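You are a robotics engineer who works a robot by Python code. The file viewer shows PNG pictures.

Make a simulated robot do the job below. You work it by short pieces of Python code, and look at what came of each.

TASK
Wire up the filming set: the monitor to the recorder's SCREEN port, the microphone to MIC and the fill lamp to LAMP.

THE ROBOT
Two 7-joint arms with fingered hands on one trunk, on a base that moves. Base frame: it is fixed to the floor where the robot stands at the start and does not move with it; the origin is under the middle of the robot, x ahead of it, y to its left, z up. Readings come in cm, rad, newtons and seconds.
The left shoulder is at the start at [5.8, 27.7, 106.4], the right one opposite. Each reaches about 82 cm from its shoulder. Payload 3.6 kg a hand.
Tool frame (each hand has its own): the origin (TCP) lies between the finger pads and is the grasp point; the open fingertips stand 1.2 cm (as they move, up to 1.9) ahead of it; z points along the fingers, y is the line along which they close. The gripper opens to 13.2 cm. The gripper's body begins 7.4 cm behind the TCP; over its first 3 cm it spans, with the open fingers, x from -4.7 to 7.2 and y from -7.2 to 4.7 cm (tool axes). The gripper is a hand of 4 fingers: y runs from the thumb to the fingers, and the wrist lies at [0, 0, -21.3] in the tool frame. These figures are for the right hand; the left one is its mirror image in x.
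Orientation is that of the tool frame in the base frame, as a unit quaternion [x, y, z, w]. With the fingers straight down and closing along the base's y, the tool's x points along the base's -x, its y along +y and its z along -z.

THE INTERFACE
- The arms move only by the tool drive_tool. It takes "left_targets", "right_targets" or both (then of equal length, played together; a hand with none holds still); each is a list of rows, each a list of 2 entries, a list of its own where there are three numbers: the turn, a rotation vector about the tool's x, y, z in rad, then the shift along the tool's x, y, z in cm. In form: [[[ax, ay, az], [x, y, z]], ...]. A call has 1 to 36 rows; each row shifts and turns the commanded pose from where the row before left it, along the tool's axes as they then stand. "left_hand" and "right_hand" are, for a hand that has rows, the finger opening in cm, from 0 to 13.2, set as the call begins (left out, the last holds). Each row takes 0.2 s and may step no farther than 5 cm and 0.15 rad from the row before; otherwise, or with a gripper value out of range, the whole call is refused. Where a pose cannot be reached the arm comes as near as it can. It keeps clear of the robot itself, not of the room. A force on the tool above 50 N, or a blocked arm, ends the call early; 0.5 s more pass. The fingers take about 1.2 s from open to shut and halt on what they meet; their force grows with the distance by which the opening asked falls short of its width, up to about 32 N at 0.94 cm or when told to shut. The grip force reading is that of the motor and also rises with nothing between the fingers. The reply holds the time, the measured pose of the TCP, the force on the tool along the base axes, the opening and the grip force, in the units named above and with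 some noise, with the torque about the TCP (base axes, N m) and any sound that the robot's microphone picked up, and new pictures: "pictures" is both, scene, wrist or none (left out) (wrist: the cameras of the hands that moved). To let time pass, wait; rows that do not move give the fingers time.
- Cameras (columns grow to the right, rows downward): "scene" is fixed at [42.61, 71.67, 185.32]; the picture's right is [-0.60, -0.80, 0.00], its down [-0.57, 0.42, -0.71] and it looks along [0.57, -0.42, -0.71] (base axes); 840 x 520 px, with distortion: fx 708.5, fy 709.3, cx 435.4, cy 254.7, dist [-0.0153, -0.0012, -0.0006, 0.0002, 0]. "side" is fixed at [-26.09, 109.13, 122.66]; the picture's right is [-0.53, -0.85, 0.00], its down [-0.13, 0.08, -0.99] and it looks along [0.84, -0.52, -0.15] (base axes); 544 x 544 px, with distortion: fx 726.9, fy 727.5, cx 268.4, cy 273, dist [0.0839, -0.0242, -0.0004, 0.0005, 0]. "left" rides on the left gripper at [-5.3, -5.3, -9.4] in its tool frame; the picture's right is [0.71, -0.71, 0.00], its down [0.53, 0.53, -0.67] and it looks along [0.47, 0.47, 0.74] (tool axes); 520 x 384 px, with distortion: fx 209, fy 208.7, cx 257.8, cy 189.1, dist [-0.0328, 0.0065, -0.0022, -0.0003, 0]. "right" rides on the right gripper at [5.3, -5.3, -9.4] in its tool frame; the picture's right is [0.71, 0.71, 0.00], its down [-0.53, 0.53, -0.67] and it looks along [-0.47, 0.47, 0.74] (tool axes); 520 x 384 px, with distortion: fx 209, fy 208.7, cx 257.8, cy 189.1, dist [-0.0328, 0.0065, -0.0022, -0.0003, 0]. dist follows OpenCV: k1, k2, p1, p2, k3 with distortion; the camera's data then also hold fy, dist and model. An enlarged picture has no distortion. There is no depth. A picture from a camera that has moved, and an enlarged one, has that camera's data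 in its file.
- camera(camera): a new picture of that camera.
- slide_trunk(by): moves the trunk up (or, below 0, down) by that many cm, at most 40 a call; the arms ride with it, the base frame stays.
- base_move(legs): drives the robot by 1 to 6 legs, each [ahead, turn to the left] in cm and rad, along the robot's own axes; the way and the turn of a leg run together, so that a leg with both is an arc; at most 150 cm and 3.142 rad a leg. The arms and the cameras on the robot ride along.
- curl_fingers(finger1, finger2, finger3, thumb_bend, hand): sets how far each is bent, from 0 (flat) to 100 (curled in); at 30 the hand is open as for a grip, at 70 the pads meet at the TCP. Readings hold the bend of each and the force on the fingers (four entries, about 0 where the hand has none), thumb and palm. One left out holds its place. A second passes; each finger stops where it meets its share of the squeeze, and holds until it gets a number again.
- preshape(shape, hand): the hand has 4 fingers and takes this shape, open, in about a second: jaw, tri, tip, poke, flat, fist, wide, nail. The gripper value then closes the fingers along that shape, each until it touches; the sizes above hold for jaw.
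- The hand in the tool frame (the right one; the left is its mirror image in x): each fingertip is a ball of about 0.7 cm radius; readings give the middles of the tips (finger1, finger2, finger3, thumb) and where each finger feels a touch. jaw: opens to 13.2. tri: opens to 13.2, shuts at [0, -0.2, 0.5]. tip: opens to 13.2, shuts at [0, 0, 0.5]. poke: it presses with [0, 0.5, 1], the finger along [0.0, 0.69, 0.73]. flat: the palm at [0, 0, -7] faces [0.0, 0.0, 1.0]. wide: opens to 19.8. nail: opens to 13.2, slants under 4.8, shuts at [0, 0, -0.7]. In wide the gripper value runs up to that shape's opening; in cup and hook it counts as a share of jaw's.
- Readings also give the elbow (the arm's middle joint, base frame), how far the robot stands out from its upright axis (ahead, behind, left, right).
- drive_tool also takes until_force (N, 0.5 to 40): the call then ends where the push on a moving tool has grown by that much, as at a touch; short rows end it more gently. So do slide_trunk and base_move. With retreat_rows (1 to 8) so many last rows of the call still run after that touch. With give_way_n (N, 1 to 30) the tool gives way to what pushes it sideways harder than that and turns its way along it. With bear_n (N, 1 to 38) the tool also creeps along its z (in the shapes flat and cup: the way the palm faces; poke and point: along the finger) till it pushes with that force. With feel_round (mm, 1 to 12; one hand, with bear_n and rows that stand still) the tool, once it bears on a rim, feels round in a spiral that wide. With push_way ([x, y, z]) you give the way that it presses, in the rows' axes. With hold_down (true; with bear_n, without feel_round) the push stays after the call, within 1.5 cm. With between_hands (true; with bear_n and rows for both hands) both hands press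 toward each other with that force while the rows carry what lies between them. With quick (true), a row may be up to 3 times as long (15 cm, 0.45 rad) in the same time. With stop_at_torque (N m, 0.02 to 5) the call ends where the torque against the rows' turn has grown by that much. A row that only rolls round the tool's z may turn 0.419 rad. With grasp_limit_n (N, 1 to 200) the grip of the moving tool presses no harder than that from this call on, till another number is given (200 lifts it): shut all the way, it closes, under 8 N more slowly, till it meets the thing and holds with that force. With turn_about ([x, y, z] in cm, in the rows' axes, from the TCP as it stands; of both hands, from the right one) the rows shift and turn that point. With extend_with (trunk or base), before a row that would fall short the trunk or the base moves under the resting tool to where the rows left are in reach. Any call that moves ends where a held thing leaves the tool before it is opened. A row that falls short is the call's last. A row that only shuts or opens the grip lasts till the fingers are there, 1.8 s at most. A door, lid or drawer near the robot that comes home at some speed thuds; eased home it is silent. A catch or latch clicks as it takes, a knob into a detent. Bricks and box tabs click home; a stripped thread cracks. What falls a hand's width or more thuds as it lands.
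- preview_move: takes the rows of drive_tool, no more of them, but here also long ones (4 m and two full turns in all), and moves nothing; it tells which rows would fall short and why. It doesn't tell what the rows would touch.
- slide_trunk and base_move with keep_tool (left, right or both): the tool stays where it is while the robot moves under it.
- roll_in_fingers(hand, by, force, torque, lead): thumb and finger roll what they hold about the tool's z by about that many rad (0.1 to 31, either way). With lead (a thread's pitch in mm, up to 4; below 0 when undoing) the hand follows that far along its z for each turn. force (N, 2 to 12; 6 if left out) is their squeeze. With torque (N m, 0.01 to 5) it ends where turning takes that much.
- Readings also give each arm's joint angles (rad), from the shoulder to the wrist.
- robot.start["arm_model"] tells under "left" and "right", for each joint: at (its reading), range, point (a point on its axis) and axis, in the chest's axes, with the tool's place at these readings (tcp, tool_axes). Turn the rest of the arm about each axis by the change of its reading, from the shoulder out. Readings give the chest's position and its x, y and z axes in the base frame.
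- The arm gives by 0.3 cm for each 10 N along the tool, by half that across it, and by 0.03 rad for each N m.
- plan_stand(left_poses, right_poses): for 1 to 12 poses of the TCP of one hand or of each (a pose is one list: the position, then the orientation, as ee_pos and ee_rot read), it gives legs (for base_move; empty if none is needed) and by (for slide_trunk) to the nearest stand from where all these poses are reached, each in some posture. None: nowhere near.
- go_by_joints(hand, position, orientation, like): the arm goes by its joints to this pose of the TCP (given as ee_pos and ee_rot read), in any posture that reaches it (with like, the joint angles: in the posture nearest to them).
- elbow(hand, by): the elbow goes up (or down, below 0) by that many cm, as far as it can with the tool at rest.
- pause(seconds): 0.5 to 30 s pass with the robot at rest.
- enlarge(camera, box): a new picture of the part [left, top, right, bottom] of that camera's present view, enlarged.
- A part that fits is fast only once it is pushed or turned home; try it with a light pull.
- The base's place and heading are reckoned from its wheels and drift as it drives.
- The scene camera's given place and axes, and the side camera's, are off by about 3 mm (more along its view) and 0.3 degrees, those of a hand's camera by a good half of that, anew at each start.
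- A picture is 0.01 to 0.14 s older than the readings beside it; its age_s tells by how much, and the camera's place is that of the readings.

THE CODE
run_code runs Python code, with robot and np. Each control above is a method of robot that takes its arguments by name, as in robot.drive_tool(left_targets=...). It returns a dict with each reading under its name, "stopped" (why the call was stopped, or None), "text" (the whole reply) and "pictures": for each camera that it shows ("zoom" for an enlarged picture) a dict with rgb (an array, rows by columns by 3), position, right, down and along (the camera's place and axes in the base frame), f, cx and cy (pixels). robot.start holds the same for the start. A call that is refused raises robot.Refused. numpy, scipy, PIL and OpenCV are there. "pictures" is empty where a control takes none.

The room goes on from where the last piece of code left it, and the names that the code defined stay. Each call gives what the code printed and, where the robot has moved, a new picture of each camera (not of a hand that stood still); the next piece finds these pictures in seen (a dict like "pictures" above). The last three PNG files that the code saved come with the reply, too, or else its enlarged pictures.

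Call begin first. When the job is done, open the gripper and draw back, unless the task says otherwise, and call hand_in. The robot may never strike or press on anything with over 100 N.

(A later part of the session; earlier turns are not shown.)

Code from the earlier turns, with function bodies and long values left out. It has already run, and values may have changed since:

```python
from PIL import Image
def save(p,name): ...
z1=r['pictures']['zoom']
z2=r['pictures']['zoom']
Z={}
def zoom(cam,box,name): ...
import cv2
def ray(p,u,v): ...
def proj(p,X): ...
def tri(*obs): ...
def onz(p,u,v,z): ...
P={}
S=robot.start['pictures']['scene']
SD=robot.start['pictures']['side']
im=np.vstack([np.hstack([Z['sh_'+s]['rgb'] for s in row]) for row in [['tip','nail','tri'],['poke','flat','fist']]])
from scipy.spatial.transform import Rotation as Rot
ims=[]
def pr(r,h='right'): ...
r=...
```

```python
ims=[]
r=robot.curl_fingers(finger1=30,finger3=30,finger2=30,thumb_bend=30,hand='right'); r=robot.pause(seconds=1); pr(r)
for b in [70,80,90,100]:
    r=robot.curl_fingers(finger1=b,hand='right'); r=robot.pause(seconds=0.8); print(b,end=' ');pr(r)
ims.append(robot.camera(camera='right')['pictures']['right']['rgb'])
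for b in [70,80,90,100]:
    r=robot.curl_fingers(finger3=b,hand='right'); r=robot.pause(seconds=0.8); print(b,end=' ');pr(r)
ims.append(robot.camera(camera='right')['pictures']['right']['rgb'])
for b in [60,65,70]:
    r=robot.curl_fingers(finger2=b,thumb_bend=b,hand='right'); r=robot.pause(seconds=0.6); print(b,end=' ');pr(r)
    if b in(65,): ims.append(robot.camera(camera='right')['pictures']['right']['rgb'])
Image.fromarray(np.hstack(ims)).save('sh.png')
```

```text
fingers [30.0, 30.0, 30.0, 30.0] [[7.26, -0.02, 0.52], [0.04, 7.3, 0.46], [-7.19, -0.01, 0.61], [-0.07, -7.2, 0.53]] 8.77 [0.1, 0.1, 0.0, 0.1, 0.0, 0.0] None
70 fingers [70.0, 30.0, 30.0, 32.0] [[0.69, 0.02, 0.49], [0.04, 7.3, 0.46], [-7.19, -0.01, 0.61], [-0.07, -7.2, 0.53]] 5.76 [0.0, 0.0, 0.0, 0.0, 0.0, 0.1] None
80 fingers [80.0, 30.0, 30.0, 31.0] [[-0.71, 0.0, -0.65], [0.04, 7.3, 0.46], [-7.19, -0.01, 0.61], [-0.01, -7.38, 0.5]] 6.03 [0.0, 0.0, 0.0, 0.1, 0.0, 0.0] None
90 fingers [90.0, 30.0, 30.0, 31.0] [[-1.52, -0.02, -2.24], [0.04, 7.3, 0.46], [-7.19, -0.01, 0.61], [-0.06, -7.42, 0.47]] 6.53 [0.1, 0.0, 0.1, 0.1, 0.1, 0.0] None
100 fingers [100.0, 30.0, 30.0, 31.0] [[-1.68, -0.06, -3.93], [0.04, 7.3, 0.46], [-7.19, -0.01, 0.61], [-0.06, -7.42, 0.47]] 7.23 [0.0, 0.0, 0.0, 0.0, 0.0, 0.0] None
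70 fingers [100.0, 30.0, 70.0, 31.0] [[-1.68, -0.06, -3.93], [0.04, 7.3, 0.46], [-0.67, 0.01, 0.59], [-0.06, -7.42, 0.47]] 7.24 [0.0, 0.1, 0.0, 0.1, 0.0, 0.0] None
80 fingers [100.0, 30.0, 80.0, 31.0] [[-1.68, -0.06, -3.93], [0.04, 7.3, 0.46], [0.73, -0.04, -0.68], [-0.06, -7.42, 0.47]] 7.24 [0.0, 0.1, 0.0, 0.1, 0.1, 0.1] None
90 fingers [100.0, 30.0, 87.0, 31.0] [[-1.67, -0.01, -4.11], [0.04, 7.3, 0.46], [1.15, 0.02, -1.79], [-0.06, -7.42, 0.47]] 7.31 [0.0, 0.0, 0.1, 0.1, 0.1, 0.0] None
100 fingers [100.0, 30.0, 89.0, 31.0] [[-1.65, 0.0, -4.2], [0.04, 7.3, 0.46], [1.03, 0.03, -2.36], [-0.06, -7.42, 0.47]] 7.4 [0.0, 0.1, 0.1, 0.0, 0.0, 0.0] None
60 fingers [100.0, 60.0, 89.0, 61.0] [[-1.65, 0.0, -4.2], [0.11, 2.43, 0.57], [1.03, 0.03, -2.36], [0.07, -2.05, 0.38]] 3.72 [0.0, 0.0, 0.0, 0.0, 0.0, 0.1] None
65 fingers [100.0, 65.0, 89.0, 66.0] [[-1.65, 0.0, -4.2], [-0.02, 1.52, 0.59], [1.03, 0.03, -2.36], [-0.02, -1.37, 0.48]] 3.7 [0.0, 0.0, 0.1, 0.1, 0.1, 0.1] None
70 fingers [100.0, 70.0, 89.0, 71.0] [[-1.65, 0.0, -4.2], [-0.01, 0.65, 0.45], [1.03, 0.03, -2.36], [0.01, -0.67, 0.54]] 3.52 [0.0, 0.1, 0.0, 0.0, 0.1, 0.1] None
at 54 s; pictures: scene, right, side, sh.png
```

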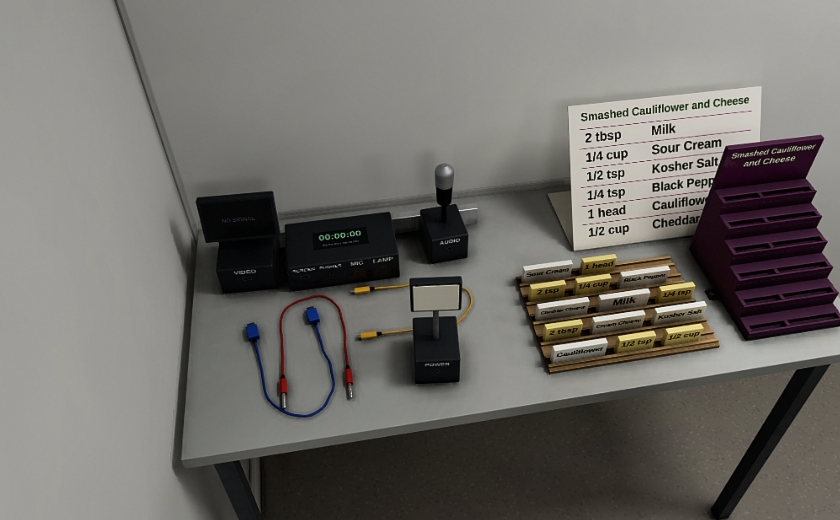

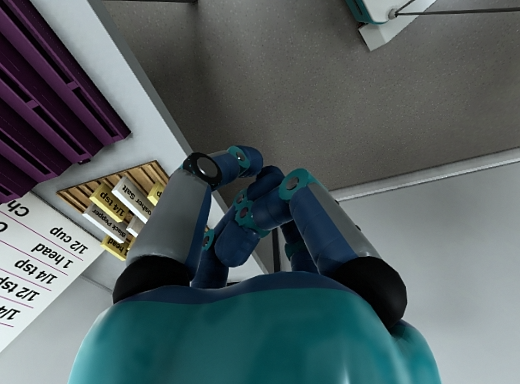

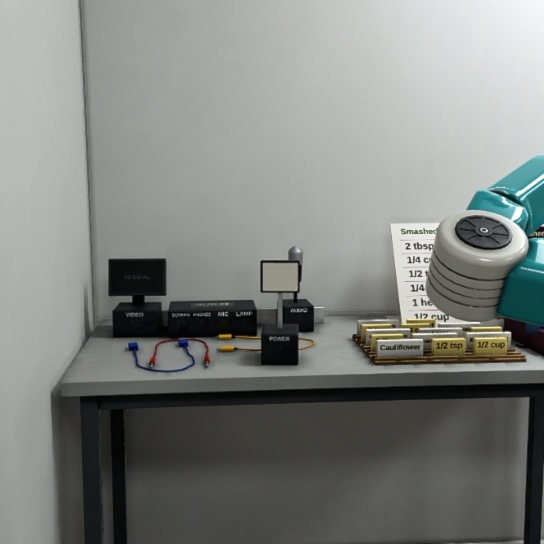

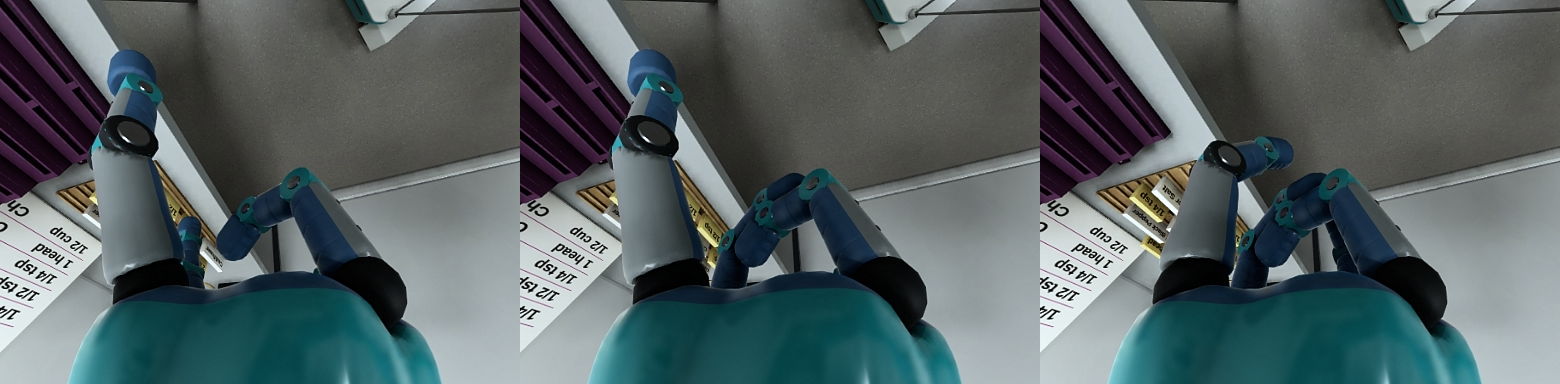

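```python
last={'r':r}
def upd(r):
    last['r']=r
    if r.get('stopped'): print('STOPPED:',r['stopped'])
    return r
def pose(h,r=None):
    r=r or last['r']
    return np.array(r[h+'_ee_pos'],float), Rot.from_quat(r[h+'_ee_rot'])
def rows_to(p0,R0,p1,R1,step=3.0,astep=0.1,nmin=1):
    rv=(R0.inv()*R1).as_rotvec()
    n=max(nmin,int(np.ceil(np.linalg.norm(p1-p0)/step)),int(np.ceil(np.linalg.norm(rv)/astep)))
    rows=[];R=R0
    for i in range(n):
        rows.append([list(map(float,rv/n)),list(map(float,R.inv().apply((p1-p0)/n)))])
        R=R*Rot.from_rotvec(rv/n)
    return rows
def drive(h,rows,**kw):
    for i in range(0,len(rows),36):
        r=upd(robot.drive_tool(**{h+'_targets':rows[i:i+36]},**kw))
        if r['stopped']: break
    return r
def move(h,p1=None,R1=None,step=3.0,astep=0.1,**kw):
    p0,R0=pose(h)
    p1=p0 if p1 is None else np.array(p1,float); R1=R0 if R1 is None else R1
    r=drive(h,rows_to(p0,R0,p1,R1,step,astep),**kw)
    p,R=pose(h); e=np.linalg.norm(p-p1); ea=(R.inv()*R1).magnitude()
    if e>0.4 or ea>0.03: print('move err',round(e,2),round(ea,3))
    return r
# table frame
TH=-0.462; O=np.array([113.5,70.2,0]); RT=Rot.from_euler('z',TH)
def toT(p): return RT.inv().apply(np.array(p,float)-O)
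def frT(q): return RT.apply(np.array(q,float))+O
def st(h):
    r=last['r']; print(h,'T',toT(r[h+'_ee_pos']),'elbow',toT(r[h+'_elbow']),'F',RT.inv().apply(r[h+'_contact_force']),'q',np.array(r[h+'_joint angles']))
r=upd(robot.preshape(shape='jaw',hand='right'))
r=upd(robot.slide_trunk(by=20)); print(r['text'])
p,R=pose('right')
r=move('right',[33,-24,p[2]]); print(r['text'])
for k,v in P.items(): print(k,toT(v))
```

```text
t: 58.1
left_ee_pos: [35.02, 22.95, 121.66]
left_ee_rot: [0.001, 1.0, -0.001, -0.001]
left_contact_force: [0.2, -0.6, -0.6]
left_ft_torque: [0.0, -0.01, 0.01]
left_grip_width: 13.2
left_grasp_force: 0.0
left_shape: jaw
left_bend: [30.0, 30.0, 30.0, 30.0]
left_finger forces: [0.0, 0.0, 0.1, 0.0, 0.0, 0.0]
left_fingertips: [[-7.27, 0.01, 0.5], [0.08, 7.25, 0.46], [7.31, 0.04, 0.42], [0.01, -7.25, 0.53]]
left_joint angles: [1.375, 1.065, -0.667, 2.086, -1.215, 2.005, -0.168]
left_elbow: [27.78, 48.04, 130.02]
right_ee_pos: [53.05, -15.94, 120.97]
right_ee_rot: [-0.002, 1.0, 0.0, -0.001]
right_contact_force: [-0.1, -1.1, -0.1]
right_ft_torque: [0.01, -0.02, 0.0]
right_grip_width: 13.1
right_grasp_force: 0.0
right_shape: jaw
right_bend: [30.0, 30.0, 30.0, 31.0]
right_finger forces: [0.1, 0.1, 0.1, 0.1, 0.1, 0.0]
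right_fingertips: [[7.3, 0.02, 0.52], [0.0, 7.31, 0.52], [-7.24, 0.04, 0.48], [-0.05, -7.35, 0.56]]
right_joint angles: [1.682, 0.707, -1.11, 1.225, -1.442, 1.848, 2.473]
right_elbow: [33.79, -35.75, 134.29]
trunk travel left (down, up): [-52.5, 15.1]
robot x, y, heading: [-0.14, -0.02, 0.003]
stands out: [61.1, 26.0, 55.1, 42.8]
chest position: [0.26, 0.04, 124.81]
chest axes: [[1.0, 0.0, -0.0076], [0.0, 1.0, 0.0], [0.0076, 0.0, 1.0]]
t: 60.3
left_ee_pos: [35.05, 22.98, 121.71]
left_ee_rot: [0.001, 1.0, -0.001, -0.001]
left_contact_force: [-0.6, 0.6, 0.4]
left_ft_torque: [0.0, -0.01, -0.02]
left_grip_width: 13.2
left_grasp_force: 0.0
left_shape: jaw
left_bend: [30.0, 30.0, 30.0, 30.0]
left_finger forces: [0.0, 0.0, 0.0, 0.0, 0.1, 0.0]
left_fingertips: [[-7.27, 0.01, 0.5], [0.08, 7.25, 0.46], [7.31, 0.04, 0.42], [0.01, -7.25, 0.53]]
left_joint angles: [1.377, 1.065, -0.667, 2.086, -1.215, 2.005, -0.168]
left_elbow: [27.78, 48.04, 130.02]
right_ee_pos: [33.05, -23.87, 120.97]
right_ee_rot: [-0.002, 1.0, 0.0, -0.001]
right_contact_force: [-0.5, -0.6, 0.1]
right_ft_torque: [0.02, -0.02, 0.01]
right_grip_width: 13.1
right_grasp_force: 0.1
right_shape: jaw
right_bend: [30.0, 30.0, 30.0, 31.0]
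right_finger forces: [0.0, 0.1, 0.0, 0.1, 0.0, 0.1]
right_fingertips: [[7.3, 0.02, 0.52], [0.0, 7.31, 0.52], [-7.24, 0.04, 0.48], [-0.05, -7.35, 0.56]]
right_joint angles: [1.714, 1.321, -1.145, 2.19, -1.084, 1.672, 2.859]
right_elbow: [22.47, -50.69, 138.26]
right joints allow a turn about the tool's z of: [0.175, -5.934]
trunk travel left (down, up): [-52.5, 15.1]
robot x, y, heading: [-0.14, -0.02, 0.003]
stands out: [43.1, 26.0, 55.2, 56.9]
chest position: [0.28, 0.06, 124.85]
chest axes: [[1.0, 0.0, -0.0078], [0.0, 1.0, -0.0002], [0.0078, 0.0002, 1.0]]
video [ 35.5  -11.17  84.11]
screen [ 34.01 -22.4   84.09]
phones [ 34.04 -27.58  84.07]
mic [ 34.09 -32.77  84.05]
mic2 [ 34.12 -32.77  84.03]
lamp [ 34.19 -37.96  84.  ]
audio [ 37.   -51.98  83.97]
power [  7.5  -43.87  83.94]
y1tip [ 31.71 -30.74  80.71]
y2tip [ 20.14 -30.7   80.7 ]
r1tip [  6.77 -16.92  80.73]
r2tip [  6.86 -28.51  80.65]
recBL [ 34.03 -19.33  80.37]
recBR [ 34.41 -41.09  80.14]
lampBL [ 12.44 -40.31  95.02]
lampBR [ 11.27 -48.63  95.07]
micBL [ 36.62 -48.23  80.45]
micBR [ 37.44 -55.89  80.07]
monBR [ 40.77 -18.57  89.8 ]
monTL [43.86 -4.39 98.75]
monTR [ 43.08 -18.78  98.86]
monBL [40.99 -4.34 89.93]
lampTL [ 12.82 -40.4  101.89]
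lampTR [ 11.7  -48.64 101.9 ]
mictop [ 41.81 -51.63 101.68]
rTL [ 34.16 -19.58  87.17]
rTR [ 34.62 -41.11  86.93]
lbTL [  8.3  -39.98  86.65]
lbTR [  7.32 -47.86  86.68]
at 60 s; pictures: scene, right, left, side
```

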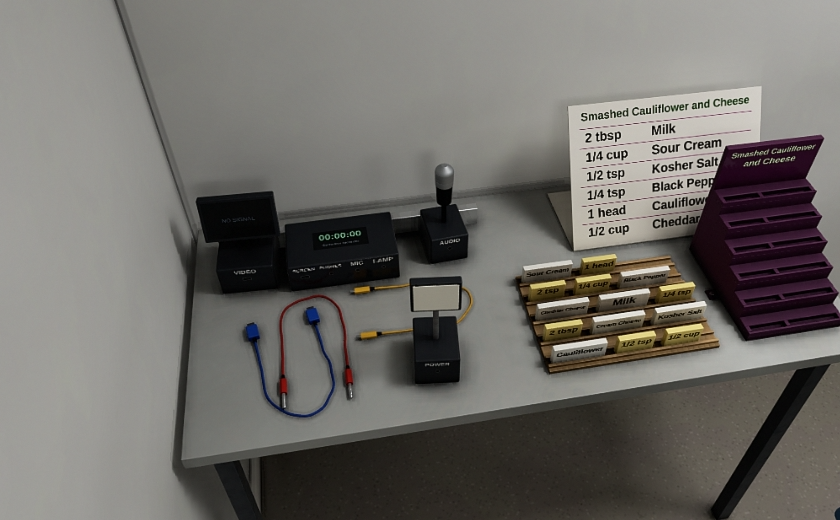

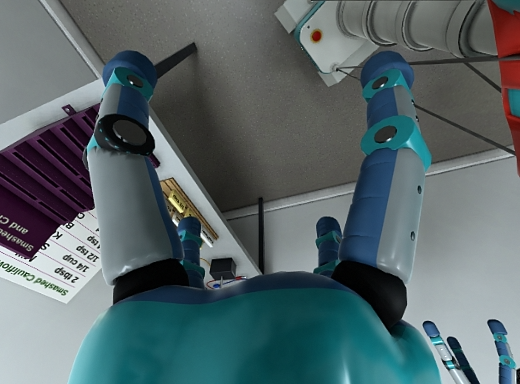

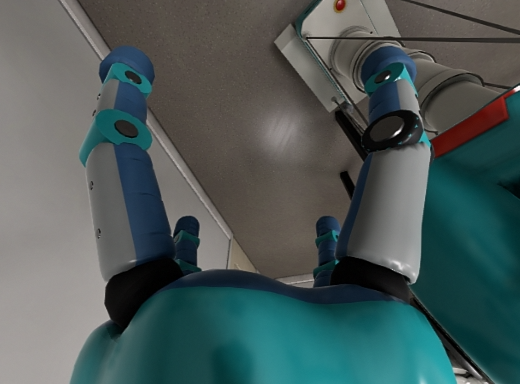

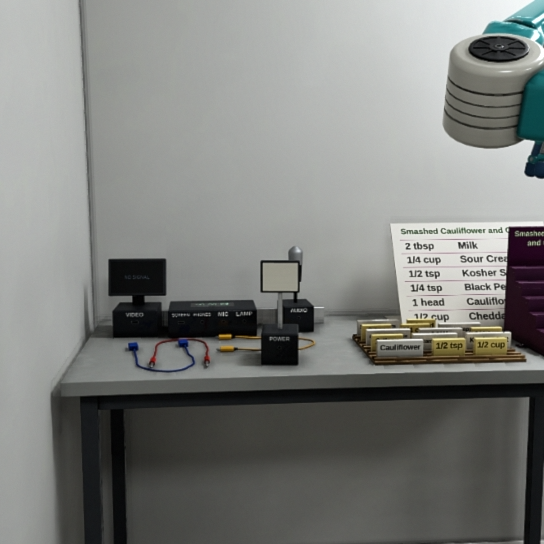

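```python
zoom('scene',[225,255,365,342],'ref_s1'); zoom('scene',[225,335,365,422],'ref_s2'); zoom('scene',[340,225,480,312],'ref_s3'); zoom('scene',[340,305,480,392],'ref_s4')
zoom('side',[110,295,201,386],'ref_d1'); zoom('side',[170,295,261,386],'ref_d2'); zoom('side',[240,290,331,381],'ref_d3')
r=upd(robot.base_move(legs=[[0,0.597],[52,0],[0,-1.062]])); print(r['text'])
st('left');st('right')
```

```text
ref_s1 (519, 840, 3) 4226.5 1258.9 -2.1
ref_s2 (519, 840, 3) 4210.3 1256.1 -476.8
ref_s3 (519, 840, 3) 4230.6 571.5 177.2
ref_s4 (519, 840, 3) 4226.5 571.6 -300.0
ref_d1 (544, 544, 3) 4358.9 946.7 -131.6
ref_d2 (544, 544, 3) 4351.1 588.0 -131.1
ref_d3 (544, 544, 3) 4347.2 169.7 -101.0
t: 68.4
left_ee_pos: [86.24, 37.85, 121.81]
left_ee_rot: [0.233, 0.973, 0.001, 0.0]
left_contact_force: [1.4, 0.3, 0.2]
left_ft_torque: [-0.01, -0.02, 0.03]
left_grip_width: 13.2
left_grasp_force: 0.0
left_shape: jaw
left_bend: [30.0, 30.0, 30.0, 30.0]
left_finger forces: [0.0, 0.0, 0.0, 0.0, 0.1, 0.1]
left_fingertips: [[-7.27, 0.01, 0.5], [0.08, 7.25, 0.46], [7.31, 0.04, 0.42], [0.01, -7.25, 0.53]]
left_joint angles: [1.381, 1.059, -0.668, 2.082, -1.216, 2.007, -0.166]
left_elbow: [91.19, 63.25, 129.96]
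right_ee_pos: [63.07, -2.97, 121.06]
right_ee_rot: [0.233, 0.972, 0.001, -0.001]
right_contact_force: [-0.9, 0.3, 0.1]
right_ft_torque: [-0.03, 0.0, -0.02]
right_grip_width: 13.1
right_grasp_force: 0.1
right_shape: jaw
right_bend: [30.0, 30.0, 30.0, 31.0]
right_finger forces: [0.0, 0.1, 0.1, 0.0, 0.1, 0.0]
right_fingertips: [[7.3, 0.02, 0.52], [0.0, 7.31, 0.52], [-7.24, 0.04, 0.48], [-0.05, -7.35, 0.56]]
right_joint angles: [1.714, 1.326, -1.143, 2.19, -1.084, 1.674, 2.854]
right_elbow: [41.65, -21.76, 138.42]
trunk travel left (down, up): [-52.6, 15.0]
robot x, y, heading: [45.01, 33.62, -0.472]
stands out: [43.1, 25.8, 55.0, 57.0]
chest position: [44.87, 33.18, 124.94]
chest axes: [[0.8912, -0.4536, -0.0072], [0.4536, 0.8912, 0.0], [0.0064, -0.0033, 1.0]]
left T [ -9.98 -41.11 121.81] elbow [-16.87 -16.17 129.96] F [1.12 0.89 0.2 ] q [ 1.38  1.06 -0.67  2.08 -1.22  2.01 -0.17]
right T [-12.53 -87.98 121.06] elbow [ -23.33 -114.35  138.42] F [-0.94 -0.13  0.1 ] q [ 1.71  1.33 -1.14  2.19 -1.08  1.67  2.85]
at 68 s; pictures: scene, right, left, side, ref_d1.png, ref_d2.png, ref_d3.png
```

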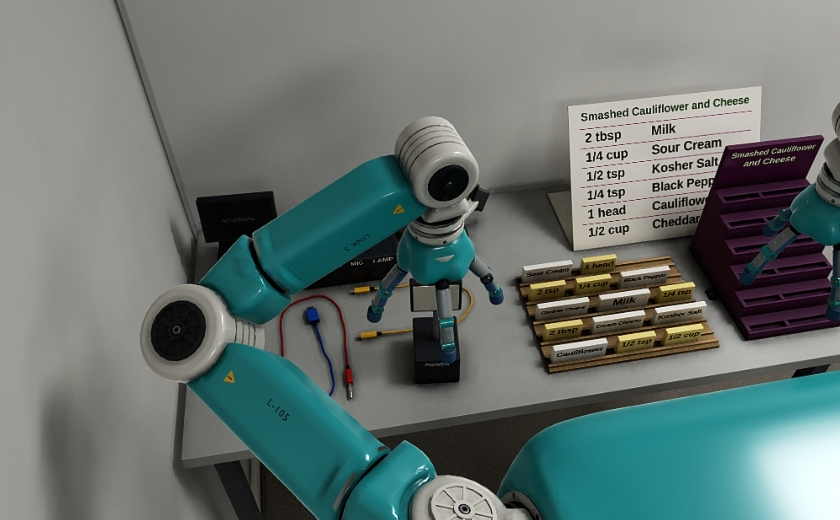

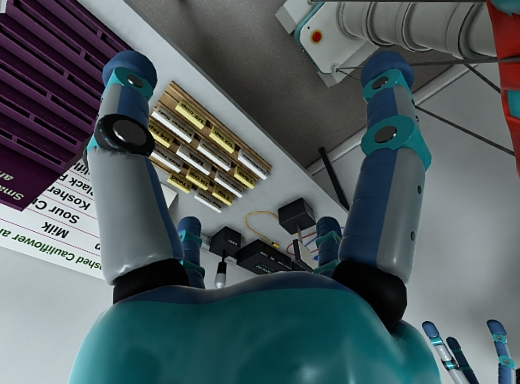

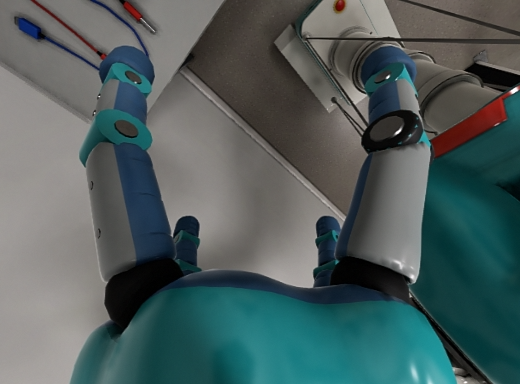

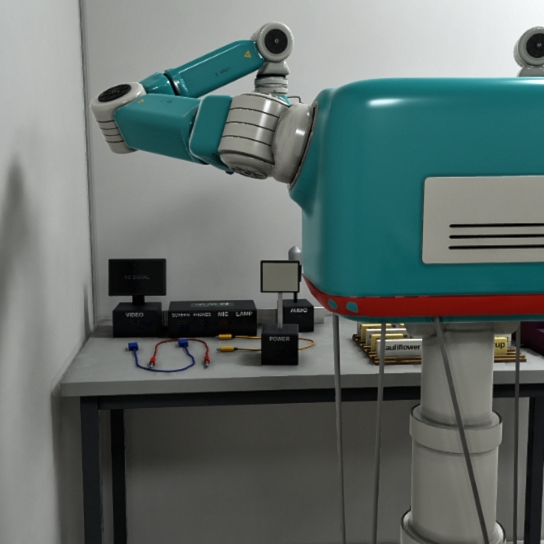

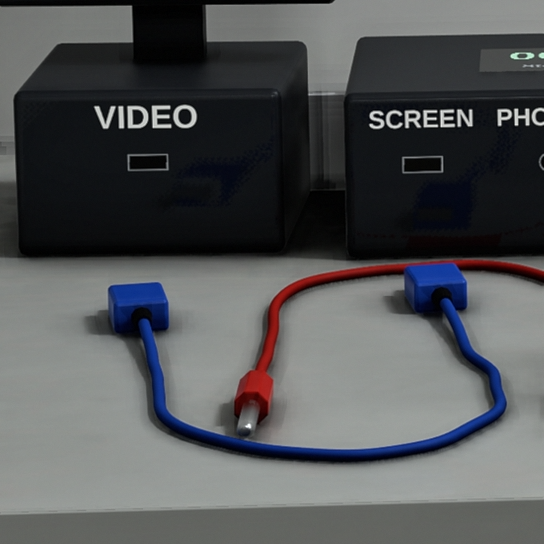

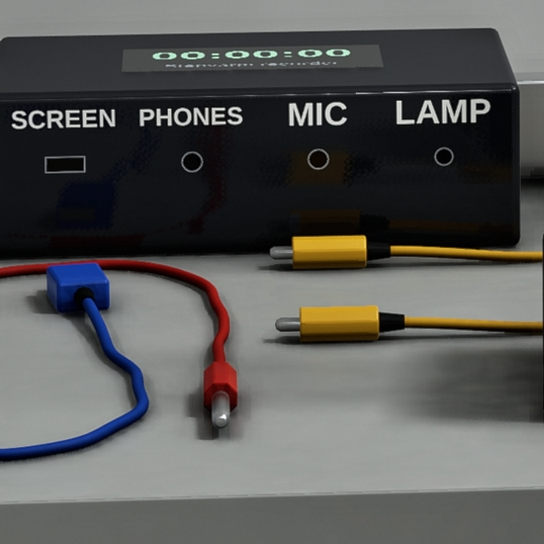

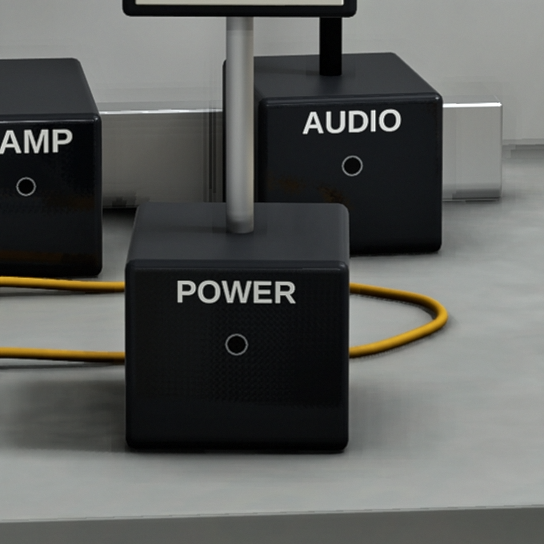

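```python
X,e=tri((S,730,146),(SD,508,228)); print('rack top L',toT(X),e)
X,e=tri((S,569,106),(SD,390,223)); print('sign top L',toT(X),e)
for n,(u,v) in dict(boardFL=(549,373),boardBL=(515,272),rackFL=(748,338),wallcorner=(198,238)).items(): print(n,toT(onz(S,u,v,80.3)))
for n,(u,v) in dict(wallfloor1=(262,470),wallfloor2=(262,515)).items(): print(n,toT(onz(S,u,v,0)))
L=seen['left']; Rr=seen['right']
print('wall base',toT(onz(L,185,72,0)),toT(onz(L,340,222,0)))
X,e=tri((L,275,43),(Rr,326,85)); print('base corner',toT(X),e)
X,e=tri((L,305,38),(Rr,336,69)); print('rod foot?',toT(X),e)
X,e=tri((L,340,5),(Rr,316,37)); print('estop',toT(X),e)
print(toT([45.01,33.62,0]))
zoom('left',[250,0,480,170],'t1');zoom('right',[260,0,490,170],'t2')
```

```text
rack top L [  31.88 -103.48  106.61] [0.23, 0.23]
sign top L [ 49.91 -78.37 106.63] [0.6, 0.6]
boardFL [  6.12 -63.62  80.3 ]
boardBL [ 31.51 -63.97  80.3 ]
rackFL [   7.12 -102.8    80.3 ]
wallcorner [53.31  0.57 80.3 ]
wallfloor1 [41.91  0.83  0.  ]
wallfloor2 [28.44  0.94  0.  ]
wall base [4.07 3.01 0.  ] [-176.88   11.78    0.  ]
base corner [-20.92 -42.14   5.41] [0.47, 0.47]
rod foot? [-26.83 -52.68  24.33] [0.33, 0.33]
estop [-27.7  -68.91  24.18] [0.08, 0.08]
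[-45.   -63.27   0.  ]
t1 (385, 520, 3) 455.2 17.2 426.3
t2 (385, 520, 3) 454.5 -5.0 426.1
at 68 s; pictures: t1.png, t2.png
```

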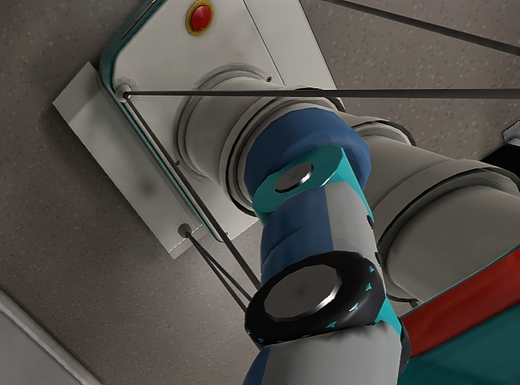

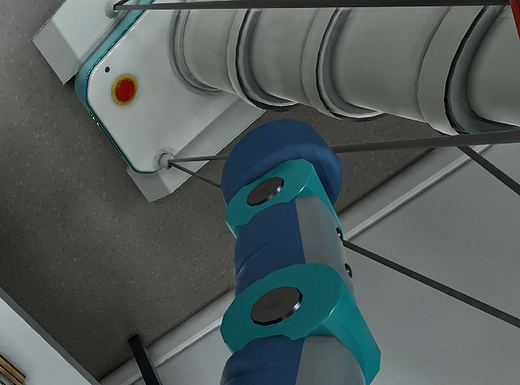

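```python
r=upd(robot.base_move(legs=[[19,0]])); print(r['robot x, y, heading'], toT(r['robot x, y, heading'][:2]+[0]))
st('left');st('right')
AM=robot.start['arm_model']
def fk(h,q,r=None):
    r=r or last['r']; m=AM[h]
    C=np.array(r['chest axes']).T; c=np.array(r['chest position'])
    Rr_=np.eye(3); t=np.zeros(3); pts=[]
    for i in range(7):
        pt=Rr_@np.array(m['point'][i])+t; ax=Rr_@np.array(m['axis'][i]); pts.append(pt)
        Q=Rot.from_rotvec(ax/np.linalg.norm(ax)*(q[i]-m['at'][i])).as_matrix()
        Rr_=Q@Rr_; t=Q@(t-pt)+pt
    tcp=Rr_@np.array(m['tcp'])+t; A=Rr_@np.array(m['tool_axes']).T
    return C@tcp+c, Rot.from_matrix(C@A), [C@p+c for p in pts]
for h in ['left','right']:
    p,R,pts=fk(h,r[h+'_joint angles']); p0,R0=pose(h); print(p-p0,(R.inv()*R0).magnitude(),[toT(x) for x in pts])
```

```text
[61.62, 25.15, -0.485] [-26.36 -63.45   0.  ]
left T [  8.81 -41.79 121.72] elbow [  2.59 -16.78 130.15] F [0.49 0.13 0.1 ] q [ 1.38  1.06 -0.67  2.08 -1.22  2.01 -0.16]
right T [  6.17 -88.64 121.18] elbow [  -4.86 -115.02  138.12] F [0.27 1.48 0.3 ] q [ 1.71  1.33 -1.14  2.19 -1.08  1.67  2.85]
[-0.03  0.16  0.26] 0.00198943298111171 [array([-24.07, -42.59, 125.  ]), array([-22.01, -36.3 , 126.55]), array([-15.25, -29.85, 127.18]), array([  2.16, -16.68, 130.19]), array([  6.05, -24.12, 135.  ]), array([  8.69, -41.67, 143.27]), array([  8.7 , -41.67, 137.77])]
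[-0.08  0.21  0.11] 0.0012877836533064743 [array([-24.66, -85.5 , 125.  ]), array([-22.74, -91.66, 127.19]), array([-18.03, -99.16, 130.19]), array([  -4.92, -114.96,  138.24]), array([   0.21, -107.09,  140.55]), array([  5.98, -88.49, 142.57]), array([  5.98, -88.5 , 137.08])]
at 70 s; pictures: scene, right, left, side
```

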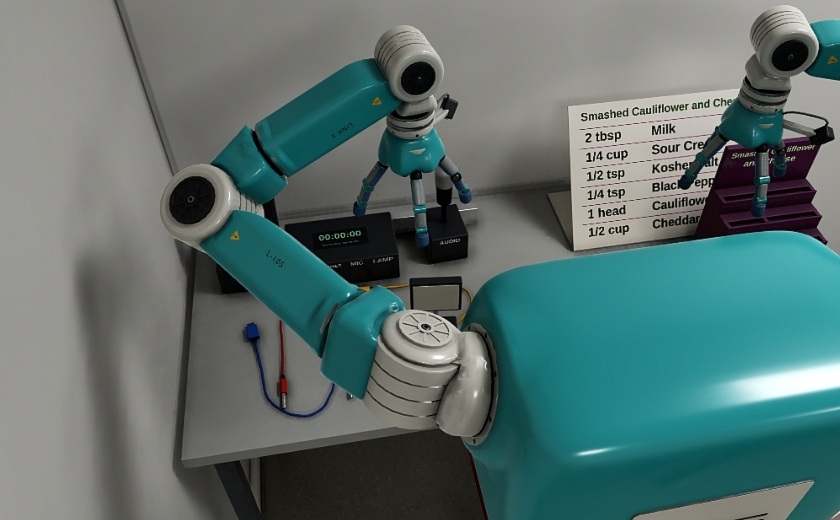

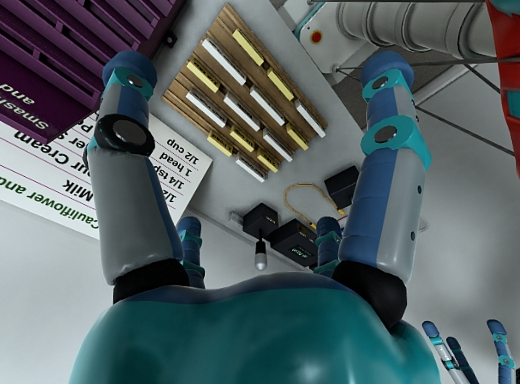

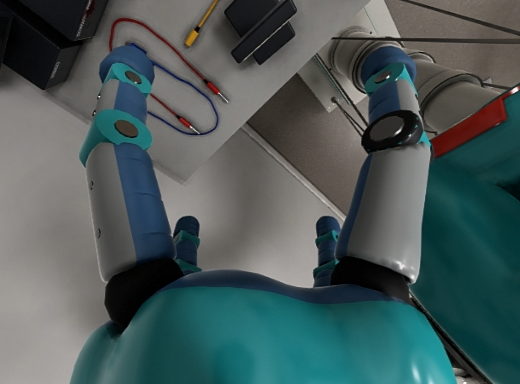

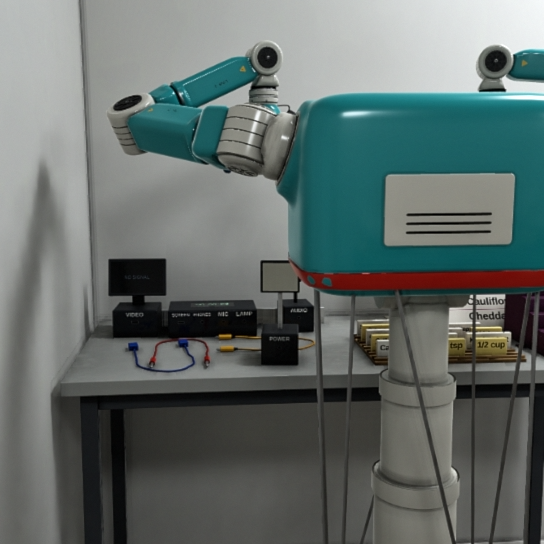

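```python
R0=Rot.from_quat([0,1,0,0])
def ori(yaw=0,tilt=0,roll=0):
    return RT*Rot.from_euler('z',yaw,degrees=True)*Rot.from_euler('x',roll,degrees=True)*Rot.from_euler('y',-tilt,degrees=True)*R0
BOX=dict(wall=([-200,0.8,0],[60,20,250]),back=([54,-200,0],[70,20,250]),monb=([35.3,-16.5,80],[46.3,-5.8,86.7]),scr=([40.5,-19,89],[46,-4,99.3]),
 rec=([34,-41.2,80],[46.3,-19.3,87.1]),micb=([36.6,-56,80],[46,-48,86.7]),mic=([40,-53.5,86],[43.7,-49.8,102.3]),
 lampb=([7.2,-48,80],[17,-39,86.7]),lamph=([11.2,-48.8,94.8],[14.8,-40,102.2]),lamps=([11.8,-45.2,86],[13.6,-43.4,95]),
 board=([6,-97,80],[32,-63.5,84]),sign=([40,-115,80],[54,-77,107]),rack=([7,-125,80],[35,-102,107]),table=([0,-125,76],[54,0,80]))
def ik(h,p,R,q0,it=40):
    q=np.array(q0,float); lim=np.array(AM[h]['range'])
    for k in range(it):
        pp,RR,_=fk(h,q); e=np.r_[p-pp,30*(R*RR.inv()).as_rotvec()]
        if np.linalg.norm(e)<0.02: break
        J=np.zeros((6,7))
        for i in range(7):
            dq=q.copy(); dq[i]+=1e-4; p2,R2,_=fk(h,dq); J[:,i]=np.r_[p2-pp,30*(R2*RR.inv()).as_rotvec()]/1e-4
        d=J.T@np.linalg.solve(J@J.T+1.0*np.eye(6),e); d*=min(1,0.2/np.abs(d).max())
        q=np.clip(q+d,lim[:,0],lim[:,1])
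    return q,np.linalg.norm(e)
def spheres(h,p,R,q=None,tips=None):
    s=-1 if h=='left' else 1
    L=[('palm',(0,0,-10),4.9),('w1',(0,0,-14),4),('w2',(0,0,-18),4),('wrist',(0,0,-21.3),6.3),('cam',(6.2*s,-6.2,-10.8),2.6),('cam2',(4*s,-4,-13),2.5)]
    if tips is None: tips=last['r'][h+'_fingertips']
    for i,(t,d) in enumerate(zip(tips,[(s,0),(0,1),(-s,0),(0,-1)])):
        t=np.array(t); d=np.array([d[0],d[1],0.]); rad=t@d
        b=3.4*d+[0,0,-7.4]; kn=d*(np.interp(rad,[-1.7,0.7,2.3,7.3,9.9],[2.8,3.6,4.2,5.7,6.8]))+[0,0,-3.3]
        L+=[('tip%d'%i,t,0.7),('mid%d'%i,(t+kn)/2,0.8),('kn%d'%i,kn,0.95),('px%d'%i,(kn+b)/2,1.0)]
    out=[(n,toT(p+R.apply(c)),r_) for n,c,r_ in L]
    if q is not None:
        _,_,pts=fk(h,q); sh,el,wr=pts[1],pts[3],pts[5]
        out.append(('elbow',toT(el),8.0))
        for t in (.3,.55,.8): out.append(('upper',toT(sh+(el-sh)*t),6)); 
        for t in (.2,.35,.5,.65,.8): out.append(('fore',toT(el+(wr-el)*t),5.5))
    return out
def clear(h,p,R,q=None,tips=None,ign=()):
    res=[]
    for n,c,r_ in spheres(h,p,R,q,tips):
        for b,(lo,hi) in BOX.items():
            if b in ign: continue
            d=np.linalg.norm(np.maximum(0,np.maximum(np.array(lo)-c,c-np.array(hi))))-r_
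            res.append((round(float(d),1),n,b))
    return sorted(res)
def check(h,way,tips=None,ign=(),verbose=True):
    p0,R0_=pose(h); q=np.array(last['r'][h+'_joint angles']); worst=99
    for pT,R1 in way:
        p1=frT(pT); rv=(R0_.inv()*R1).as_rotvec(); n=max(1,int(np.linalg.norm(p1-p0)/2),int(np.linalg.norm(rv)/0.12)); w=(99,);em=0
        for i in range(1,n+1):
            p=p0+(p1-p0)*i/n; R=R0_*Rot.from_rotvec(rv*i/n); q,e=ik(h,p,R,q); em=max(em,e)
            w=min(w,clear(h,p,R,q,tips,ign)[0])
        worst=min(worst,w[0])
        if verbose: print(np.array(pT,float),'clear',w,'ikerr',round(em,2),'elbow',toT(fk(h,q)[2][3]),'q',q)
        p0,R0_=p1,R1
    return worst
way=[([12,-24,112],ori(0,20)),([18,-22,96],ori(0,45)),([22,-12,93],ori(0,40)),([22,-26,93],ori(-25,40)),([24,-24,94],ori(25,25))]
check('left',way)
```

```text
[ 12. -24. 112.] clear (-1.5, 'elbow', 'wall') ikerr 0.0 elbow [-17.69  -5.67 131.69] q [ 0.53  1.75 -0.37  2.26 -1.58  1.31 -0.75]
[ 18. -22.  96.] clear (-2.3, 'elbow', 'wall') ikerr 0.0 elbow [-19.11  -5.28 119.55] q [ 0.12  1.43 -0.54  2.17 -2.66  0.82 -0.45]
[ 22. -12.  93.] clear (-2.1, 'elbow', 'wall') ikerr 0.0 elbow [-17.01  -5.33 121.66] q [ 0.29  1.49 -0.73  1.76 -2.21  0.53 -0.87]
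[ 22. -26.  93.] clear (-1.8, 'elbow', 'wall') ikerr 0.0 elbow [-13.68  -6.48 119.69] q [ 0.46  1.39 -0.85  1.91 -2.1   0.56 -1.21]
[ 24. -24.  94.] clear (-0.5, 'elbow', 'wall') ikerr 0.01 elbow [ -7.3  -10.55 115.43] q [ 0.64  1.12 -0.76  1.83 -2.31  1.37 -0.35]
at 70 s; pictures: none, as the robot has not moved
```

```python
r=upd(robot.base_move(legs=[[-20,0],[0,-0.21],[22,0],[0,0.15]])); print(r['robot x, y, heading'], toT(r['robot x, y, heading'][:2]+[0]))
st('left');st('right'); print(toT(fk('left',r['left_joint angles'])[2][1]))
check('left',way)
```

```text
[60.77, 18.75, -0.543] [-24.27 -69.56   0.  ]
left T [ 12.2  -49.69 121.86] elbow [  6.98 -24.36 130.  ] F [ 0.45 -0.22 -0.9 ] q [ 1.38  1.06 -0.67  2.08 -1.22  2.   -0.16]
right T [  6.38 -96.16 120.94] elbow [  -6.22 -121.94  138.25] F [-0.04  0.09  0.2 ] q [ 1.71  1.32 -1.14  2.19 -1.08  1.67  2.85]
[-18.35 -42.36 126.55]
[ 12. -24. 112.] clear (5.2, 'elbow', 'wall') ikerr 0.01 elbow [-20.66 -16.74 143.91] q [ 0.51  2.28 -0.73  2.27 -1.27  0.78 -1.09]
[ 18. -22.  96.] clear (3.7, 'elbow', 'wall') ikerr 1.01 elbow [-16.75 -10.89 129.13] q [-0.21  1.76 -0.45  2.15 -2.86  0.49 -0.04]
[ 22. -12.  93.] clear (3.7, 'elbow', 'wall') ikerr 0.02 elbow [-13.62 -11.21 128.19] q [ 0.32  1.72 -1.02  1.71 -2.09  0.19 -0.84]
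[ 22. -26.  93.] clear (4.0, 'elbow', 'wall') ikerr 0.01 elbow [-11.44 -11.61 127.24] q [ 0.52  1.67 -1.16  1.91 -1.92  0.22 -1.28]
[ 24. -24.  94.] clear (4.3, 'elbow', 'wall') ikerr 0.01 elbow [ -7.25 -13.06 122.64] q [ 0.59  1.45 -0.91  1.9  -2.18  1.1  -0.29]
at 75 s; pictures: scene, right, left, side
```

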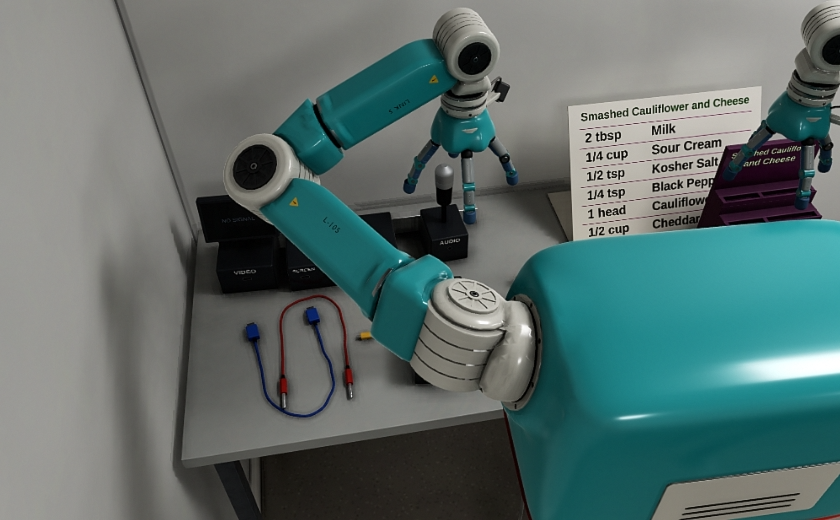

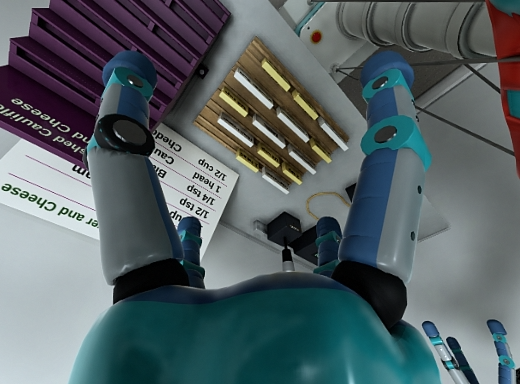

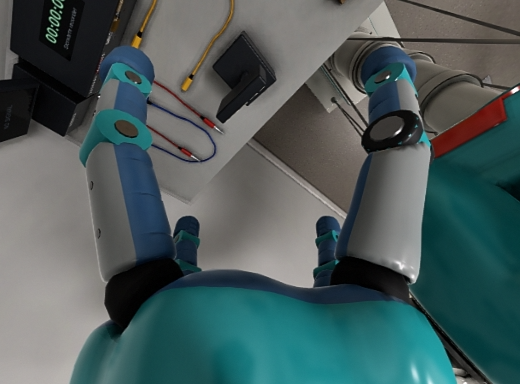

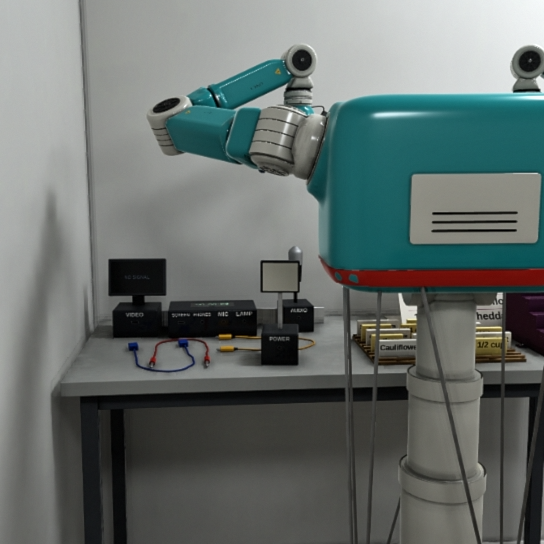

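```python
def go(h,pT=None,R=None,**kw):
    return move(h,None if pT is None else frT(pT),R,**kw)
def curl(h,**kw):
    r=upd(robot.curl_fingers(hand=h,**kw)); return r
def wait(s=0.6): return upd(robot.pause(seconds=s))
V={}
def snap(cam,name,show=True):
    r=robot.camera(camera=cam); p=r['pictures'][cam]; p['ee']=(np.array(r[cam+'_ee_pos']),np.array(r[cam+'_ee_rot'])) if cam+'_ee_pos' in r else None; V[name]=p; Z[name]=p
    if show: save(p,name+'.png')
    return r
curl('left',finger1=100); wait(1.0); curl('left',finger3=100); r=wait(1.0); pr(r,'left')
way=[([18,-28,118],ori(0,15)),([20,-24,102],ori(0,25))]
check('left',way)
for p_,R_ in way: go('left',p_,R_); st('left')
wait(0.5)
r=snap('left','s0'); print(r.keys()); print(r['text']); print({k:v for k,v in V['s0'].items() if k!='rgb'})
```

```text
fingers [100.0, 30.0, 88.0, 32.0] [[1.77, 0.01, -4.06], [0.08, 7.25, 0.46], [-1.2, 0.02, -2.02], [0.01, -7.25, 0.53]] 7.29 [0.1, 0.1, 0.1, 0.0, 0.1, 0.0] None
[ 18. -28. 118.] clear (5.2, 'elbow', 'wall') ikerr 0.0 elbow [-11.08 -12.41 132.25] q [ 0.7   1.73 -0.36  2.02 -1.42  1.56 -0.9 ]
[ 20. -24. 102.] clear (4.3, 'elbow', 'wall') ikerr 0.0 elbow [-13.56 -11.49 130.17] q [ 0.27  1.76 -0.52  2.07 -1.82  0.9  -0.85]
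left T [ 17.91 -27.87 118.02] elbow [-12.21 -12.76 135.32] F [-0.31  0.63  0.9 ] q [ 1.07  1.83 -0.81  2.05 -1.37  1.45 -0.93]
move err 0.43 0.008
left T [ 20.23 -24.37 102.03] elbow [-12.77 -11.64 132.43] F [-0.45 -0.22 -0.4 ] q [ 0.71  1.82 -1.02  2.1  -1.82  0.81 -0.8 ]
dict_keys(['stopped', 'text', 'taken', 'pictures'])
taken
{'position': array([119.2 ,  34.3 , 112.73]), 'right': array([-0.89, -0.35, -0.3 ]), 'down': array([-0.45,  0.81,  0.38]), 'along': array([ 0.11,  0.47, -0.88]), 'f': 209.0, 'cx': 257.8, 'cy': 189.1, 'fy': 208.7, 'dist': array([-0.03,  0.01, -0.  , -0.  ,  0.  ]), 'model': 'radial', 'age_s': 0.13, 'ee': None}
at 84 s; pictures: scene, left, side, s0.png
```

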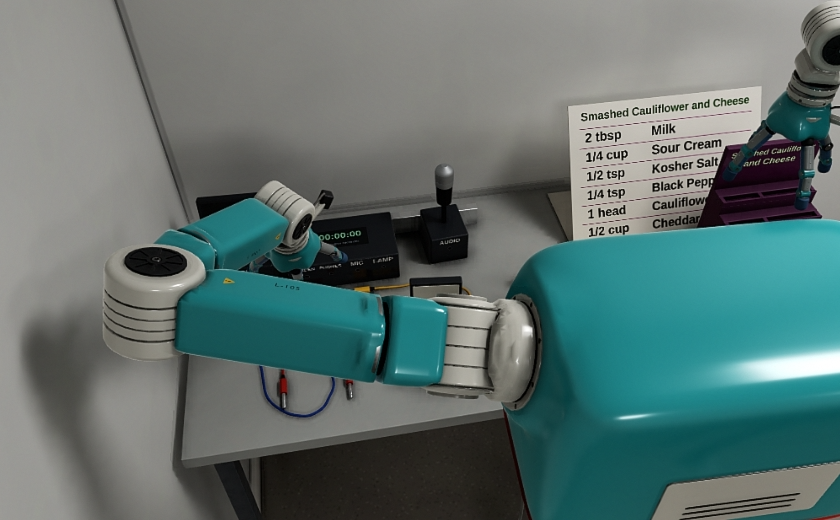

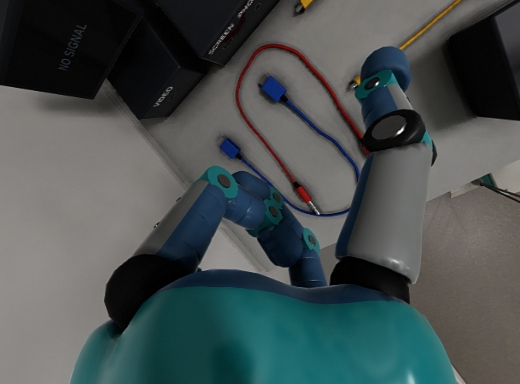

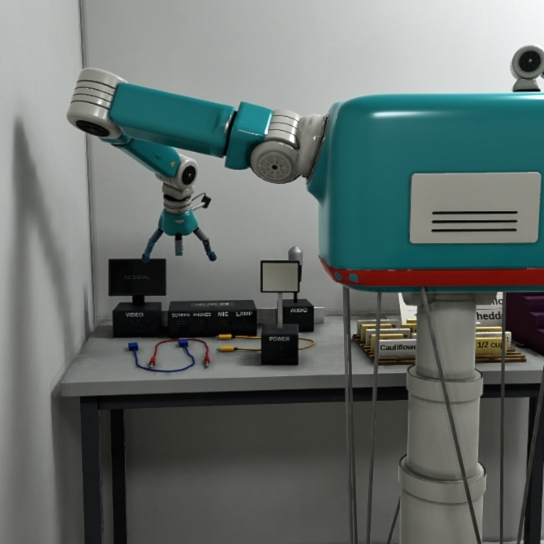

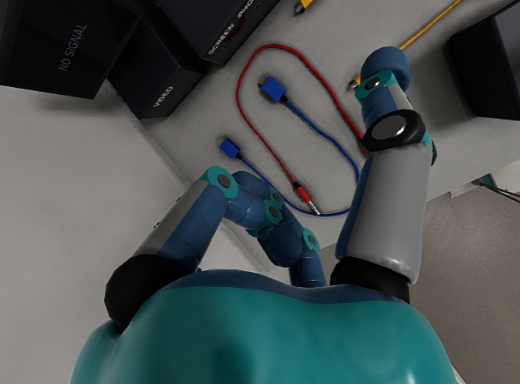

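```python
def snap(cam,name,show=True):
    p=robot.camera(camera=cam)['pictures'][cam]
    if cam in('left','right'): p['ee']=pose(cam)
    p['cam']=cam; V[name]=p; Z[name]=p
    if show: save(p,name+'.png')
    return p
r=upd(robot.elbow(hand='left',by=-14)); st('left')
way=[([25,-13,90],ori(10,50)),([27,-20,88],ori(0,55)),([27,-24,88],ori(-25,50)),([27,-31,90],ori(-40,45)),([28,-33,90],ori(-15,30))]
check('left',way)
print(robot.preview_move(left_targets=rows_to(*pose('left'),frT(way[0][0]),way[0][1]))['text'])
```

```text
left T [ 20.26 -24.35 102.01] elbow [-14.83 -11.22 118.8 ] F [-0.14 -0.85  0.6 ] q [ 0.01  1.37  0.    2.06 -1.98  1.3  -0.99]
[ 25. -13.  90.] clear (4.3, 'elbow', 'wall') ikerr 0.0 elbow [-19.6  -15.1  108.55] q [-0.16  1.01 -0.01  1.67 -2.51  0.64 -1.08]
[ 27. -20.  88.] clear (5.9, 'tip3', 'rec') ikerr 0.0 elbow [-18.61 -16.85 106.11] q [-0.11  0.93 -0.12  1.67 -2.57  0.5  -1.16]
[ 27. -24.  88.] clear (3.4, 'tip1', 'rec') ikerr 0.02 elbow [-12.11 -12.53 116.7 ] q [ 0.19  1.33 -0.72  1.56 -1.3   0.21 -2.18]
[ 27. -31.  90.] clear (2.5, 'tip1', 'rec') ikerr 0.0 elbow [ -9.36 -13.14 117.5 ] q [ 0.35  1.33 -0.78  1.64 -1.36  0.43 -2.2 ]
[ 28. -33.  90.] clear (2.8, 'tip1', 'rec') ikerr 0.01 elbow [ -5.13 -14.96 117.53] q [ 0.56  1.26 -0.9   1.78 -2.17  0.82 -0.99]
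every row is in reach
left fingertips at the last pose, as now bent (base frame): [[125.9, 48.8, 91.4], [132.5, 54.5, 89.7], [129.0, 47.8, 92.4], [128.4, 40.4, 89.7]]
at 86 s; pictures: scene, side
```

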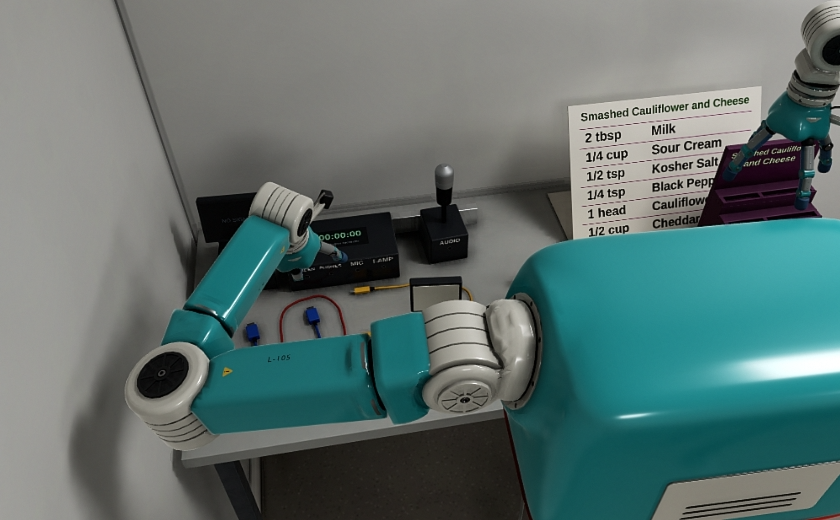

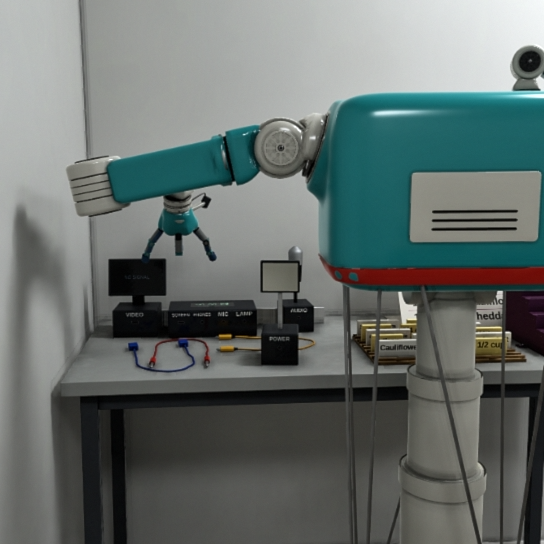

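```python
curl('left',finger2=45,thumb_bend=45)
go('left',[24,-14,91],ori(10,50)); st('left'); wait(0.5)
p=snap('left','s1',False)
def zoom_at(cam,X,name,w=87,show=True,ref=None):
    ref=ref or robot.camera(camera=cam)['pictures'][cam]
    H,W=ref['rgb'].shape[:2]; u,v=proj(ref,X); hh=w*H/W
    l=int(round(np.clip(u-w/2,0,W-w))); t=int(round(np.clip(v-hh/2,0,H-hh)))
    z=robot.enlarge(camera=cam,box=[l,t,l+int(w),t+int(round(hh))])['pictures']['zoom']; z['cam']=cam
    if cam in('left','right'): z['ee']=pose(cam)
    Z[name]=z
    if show: save(z,name+'.png')
    return z
for n in ['video','screen']: print(n,proj(p,P[n]))
zoom_at('left',P['video'],'s1_video',ref=p); zoom_at('left',P['screen'],'s1_screen',ref=p)
```

```text
left T [ 23.81 -13.94  90.97] elbow [-20.63 -14.61 109.15] F [-1.03  0.05 -0.3 ] q [-0.21  1.03  0.02  1.75 -2.54  0.67 -1.02]
video [235.38  84.72]
screen [350.83   7.33]
at 90 s; pictures: scene, left, side, s1_video.png, s1_screen.png
```

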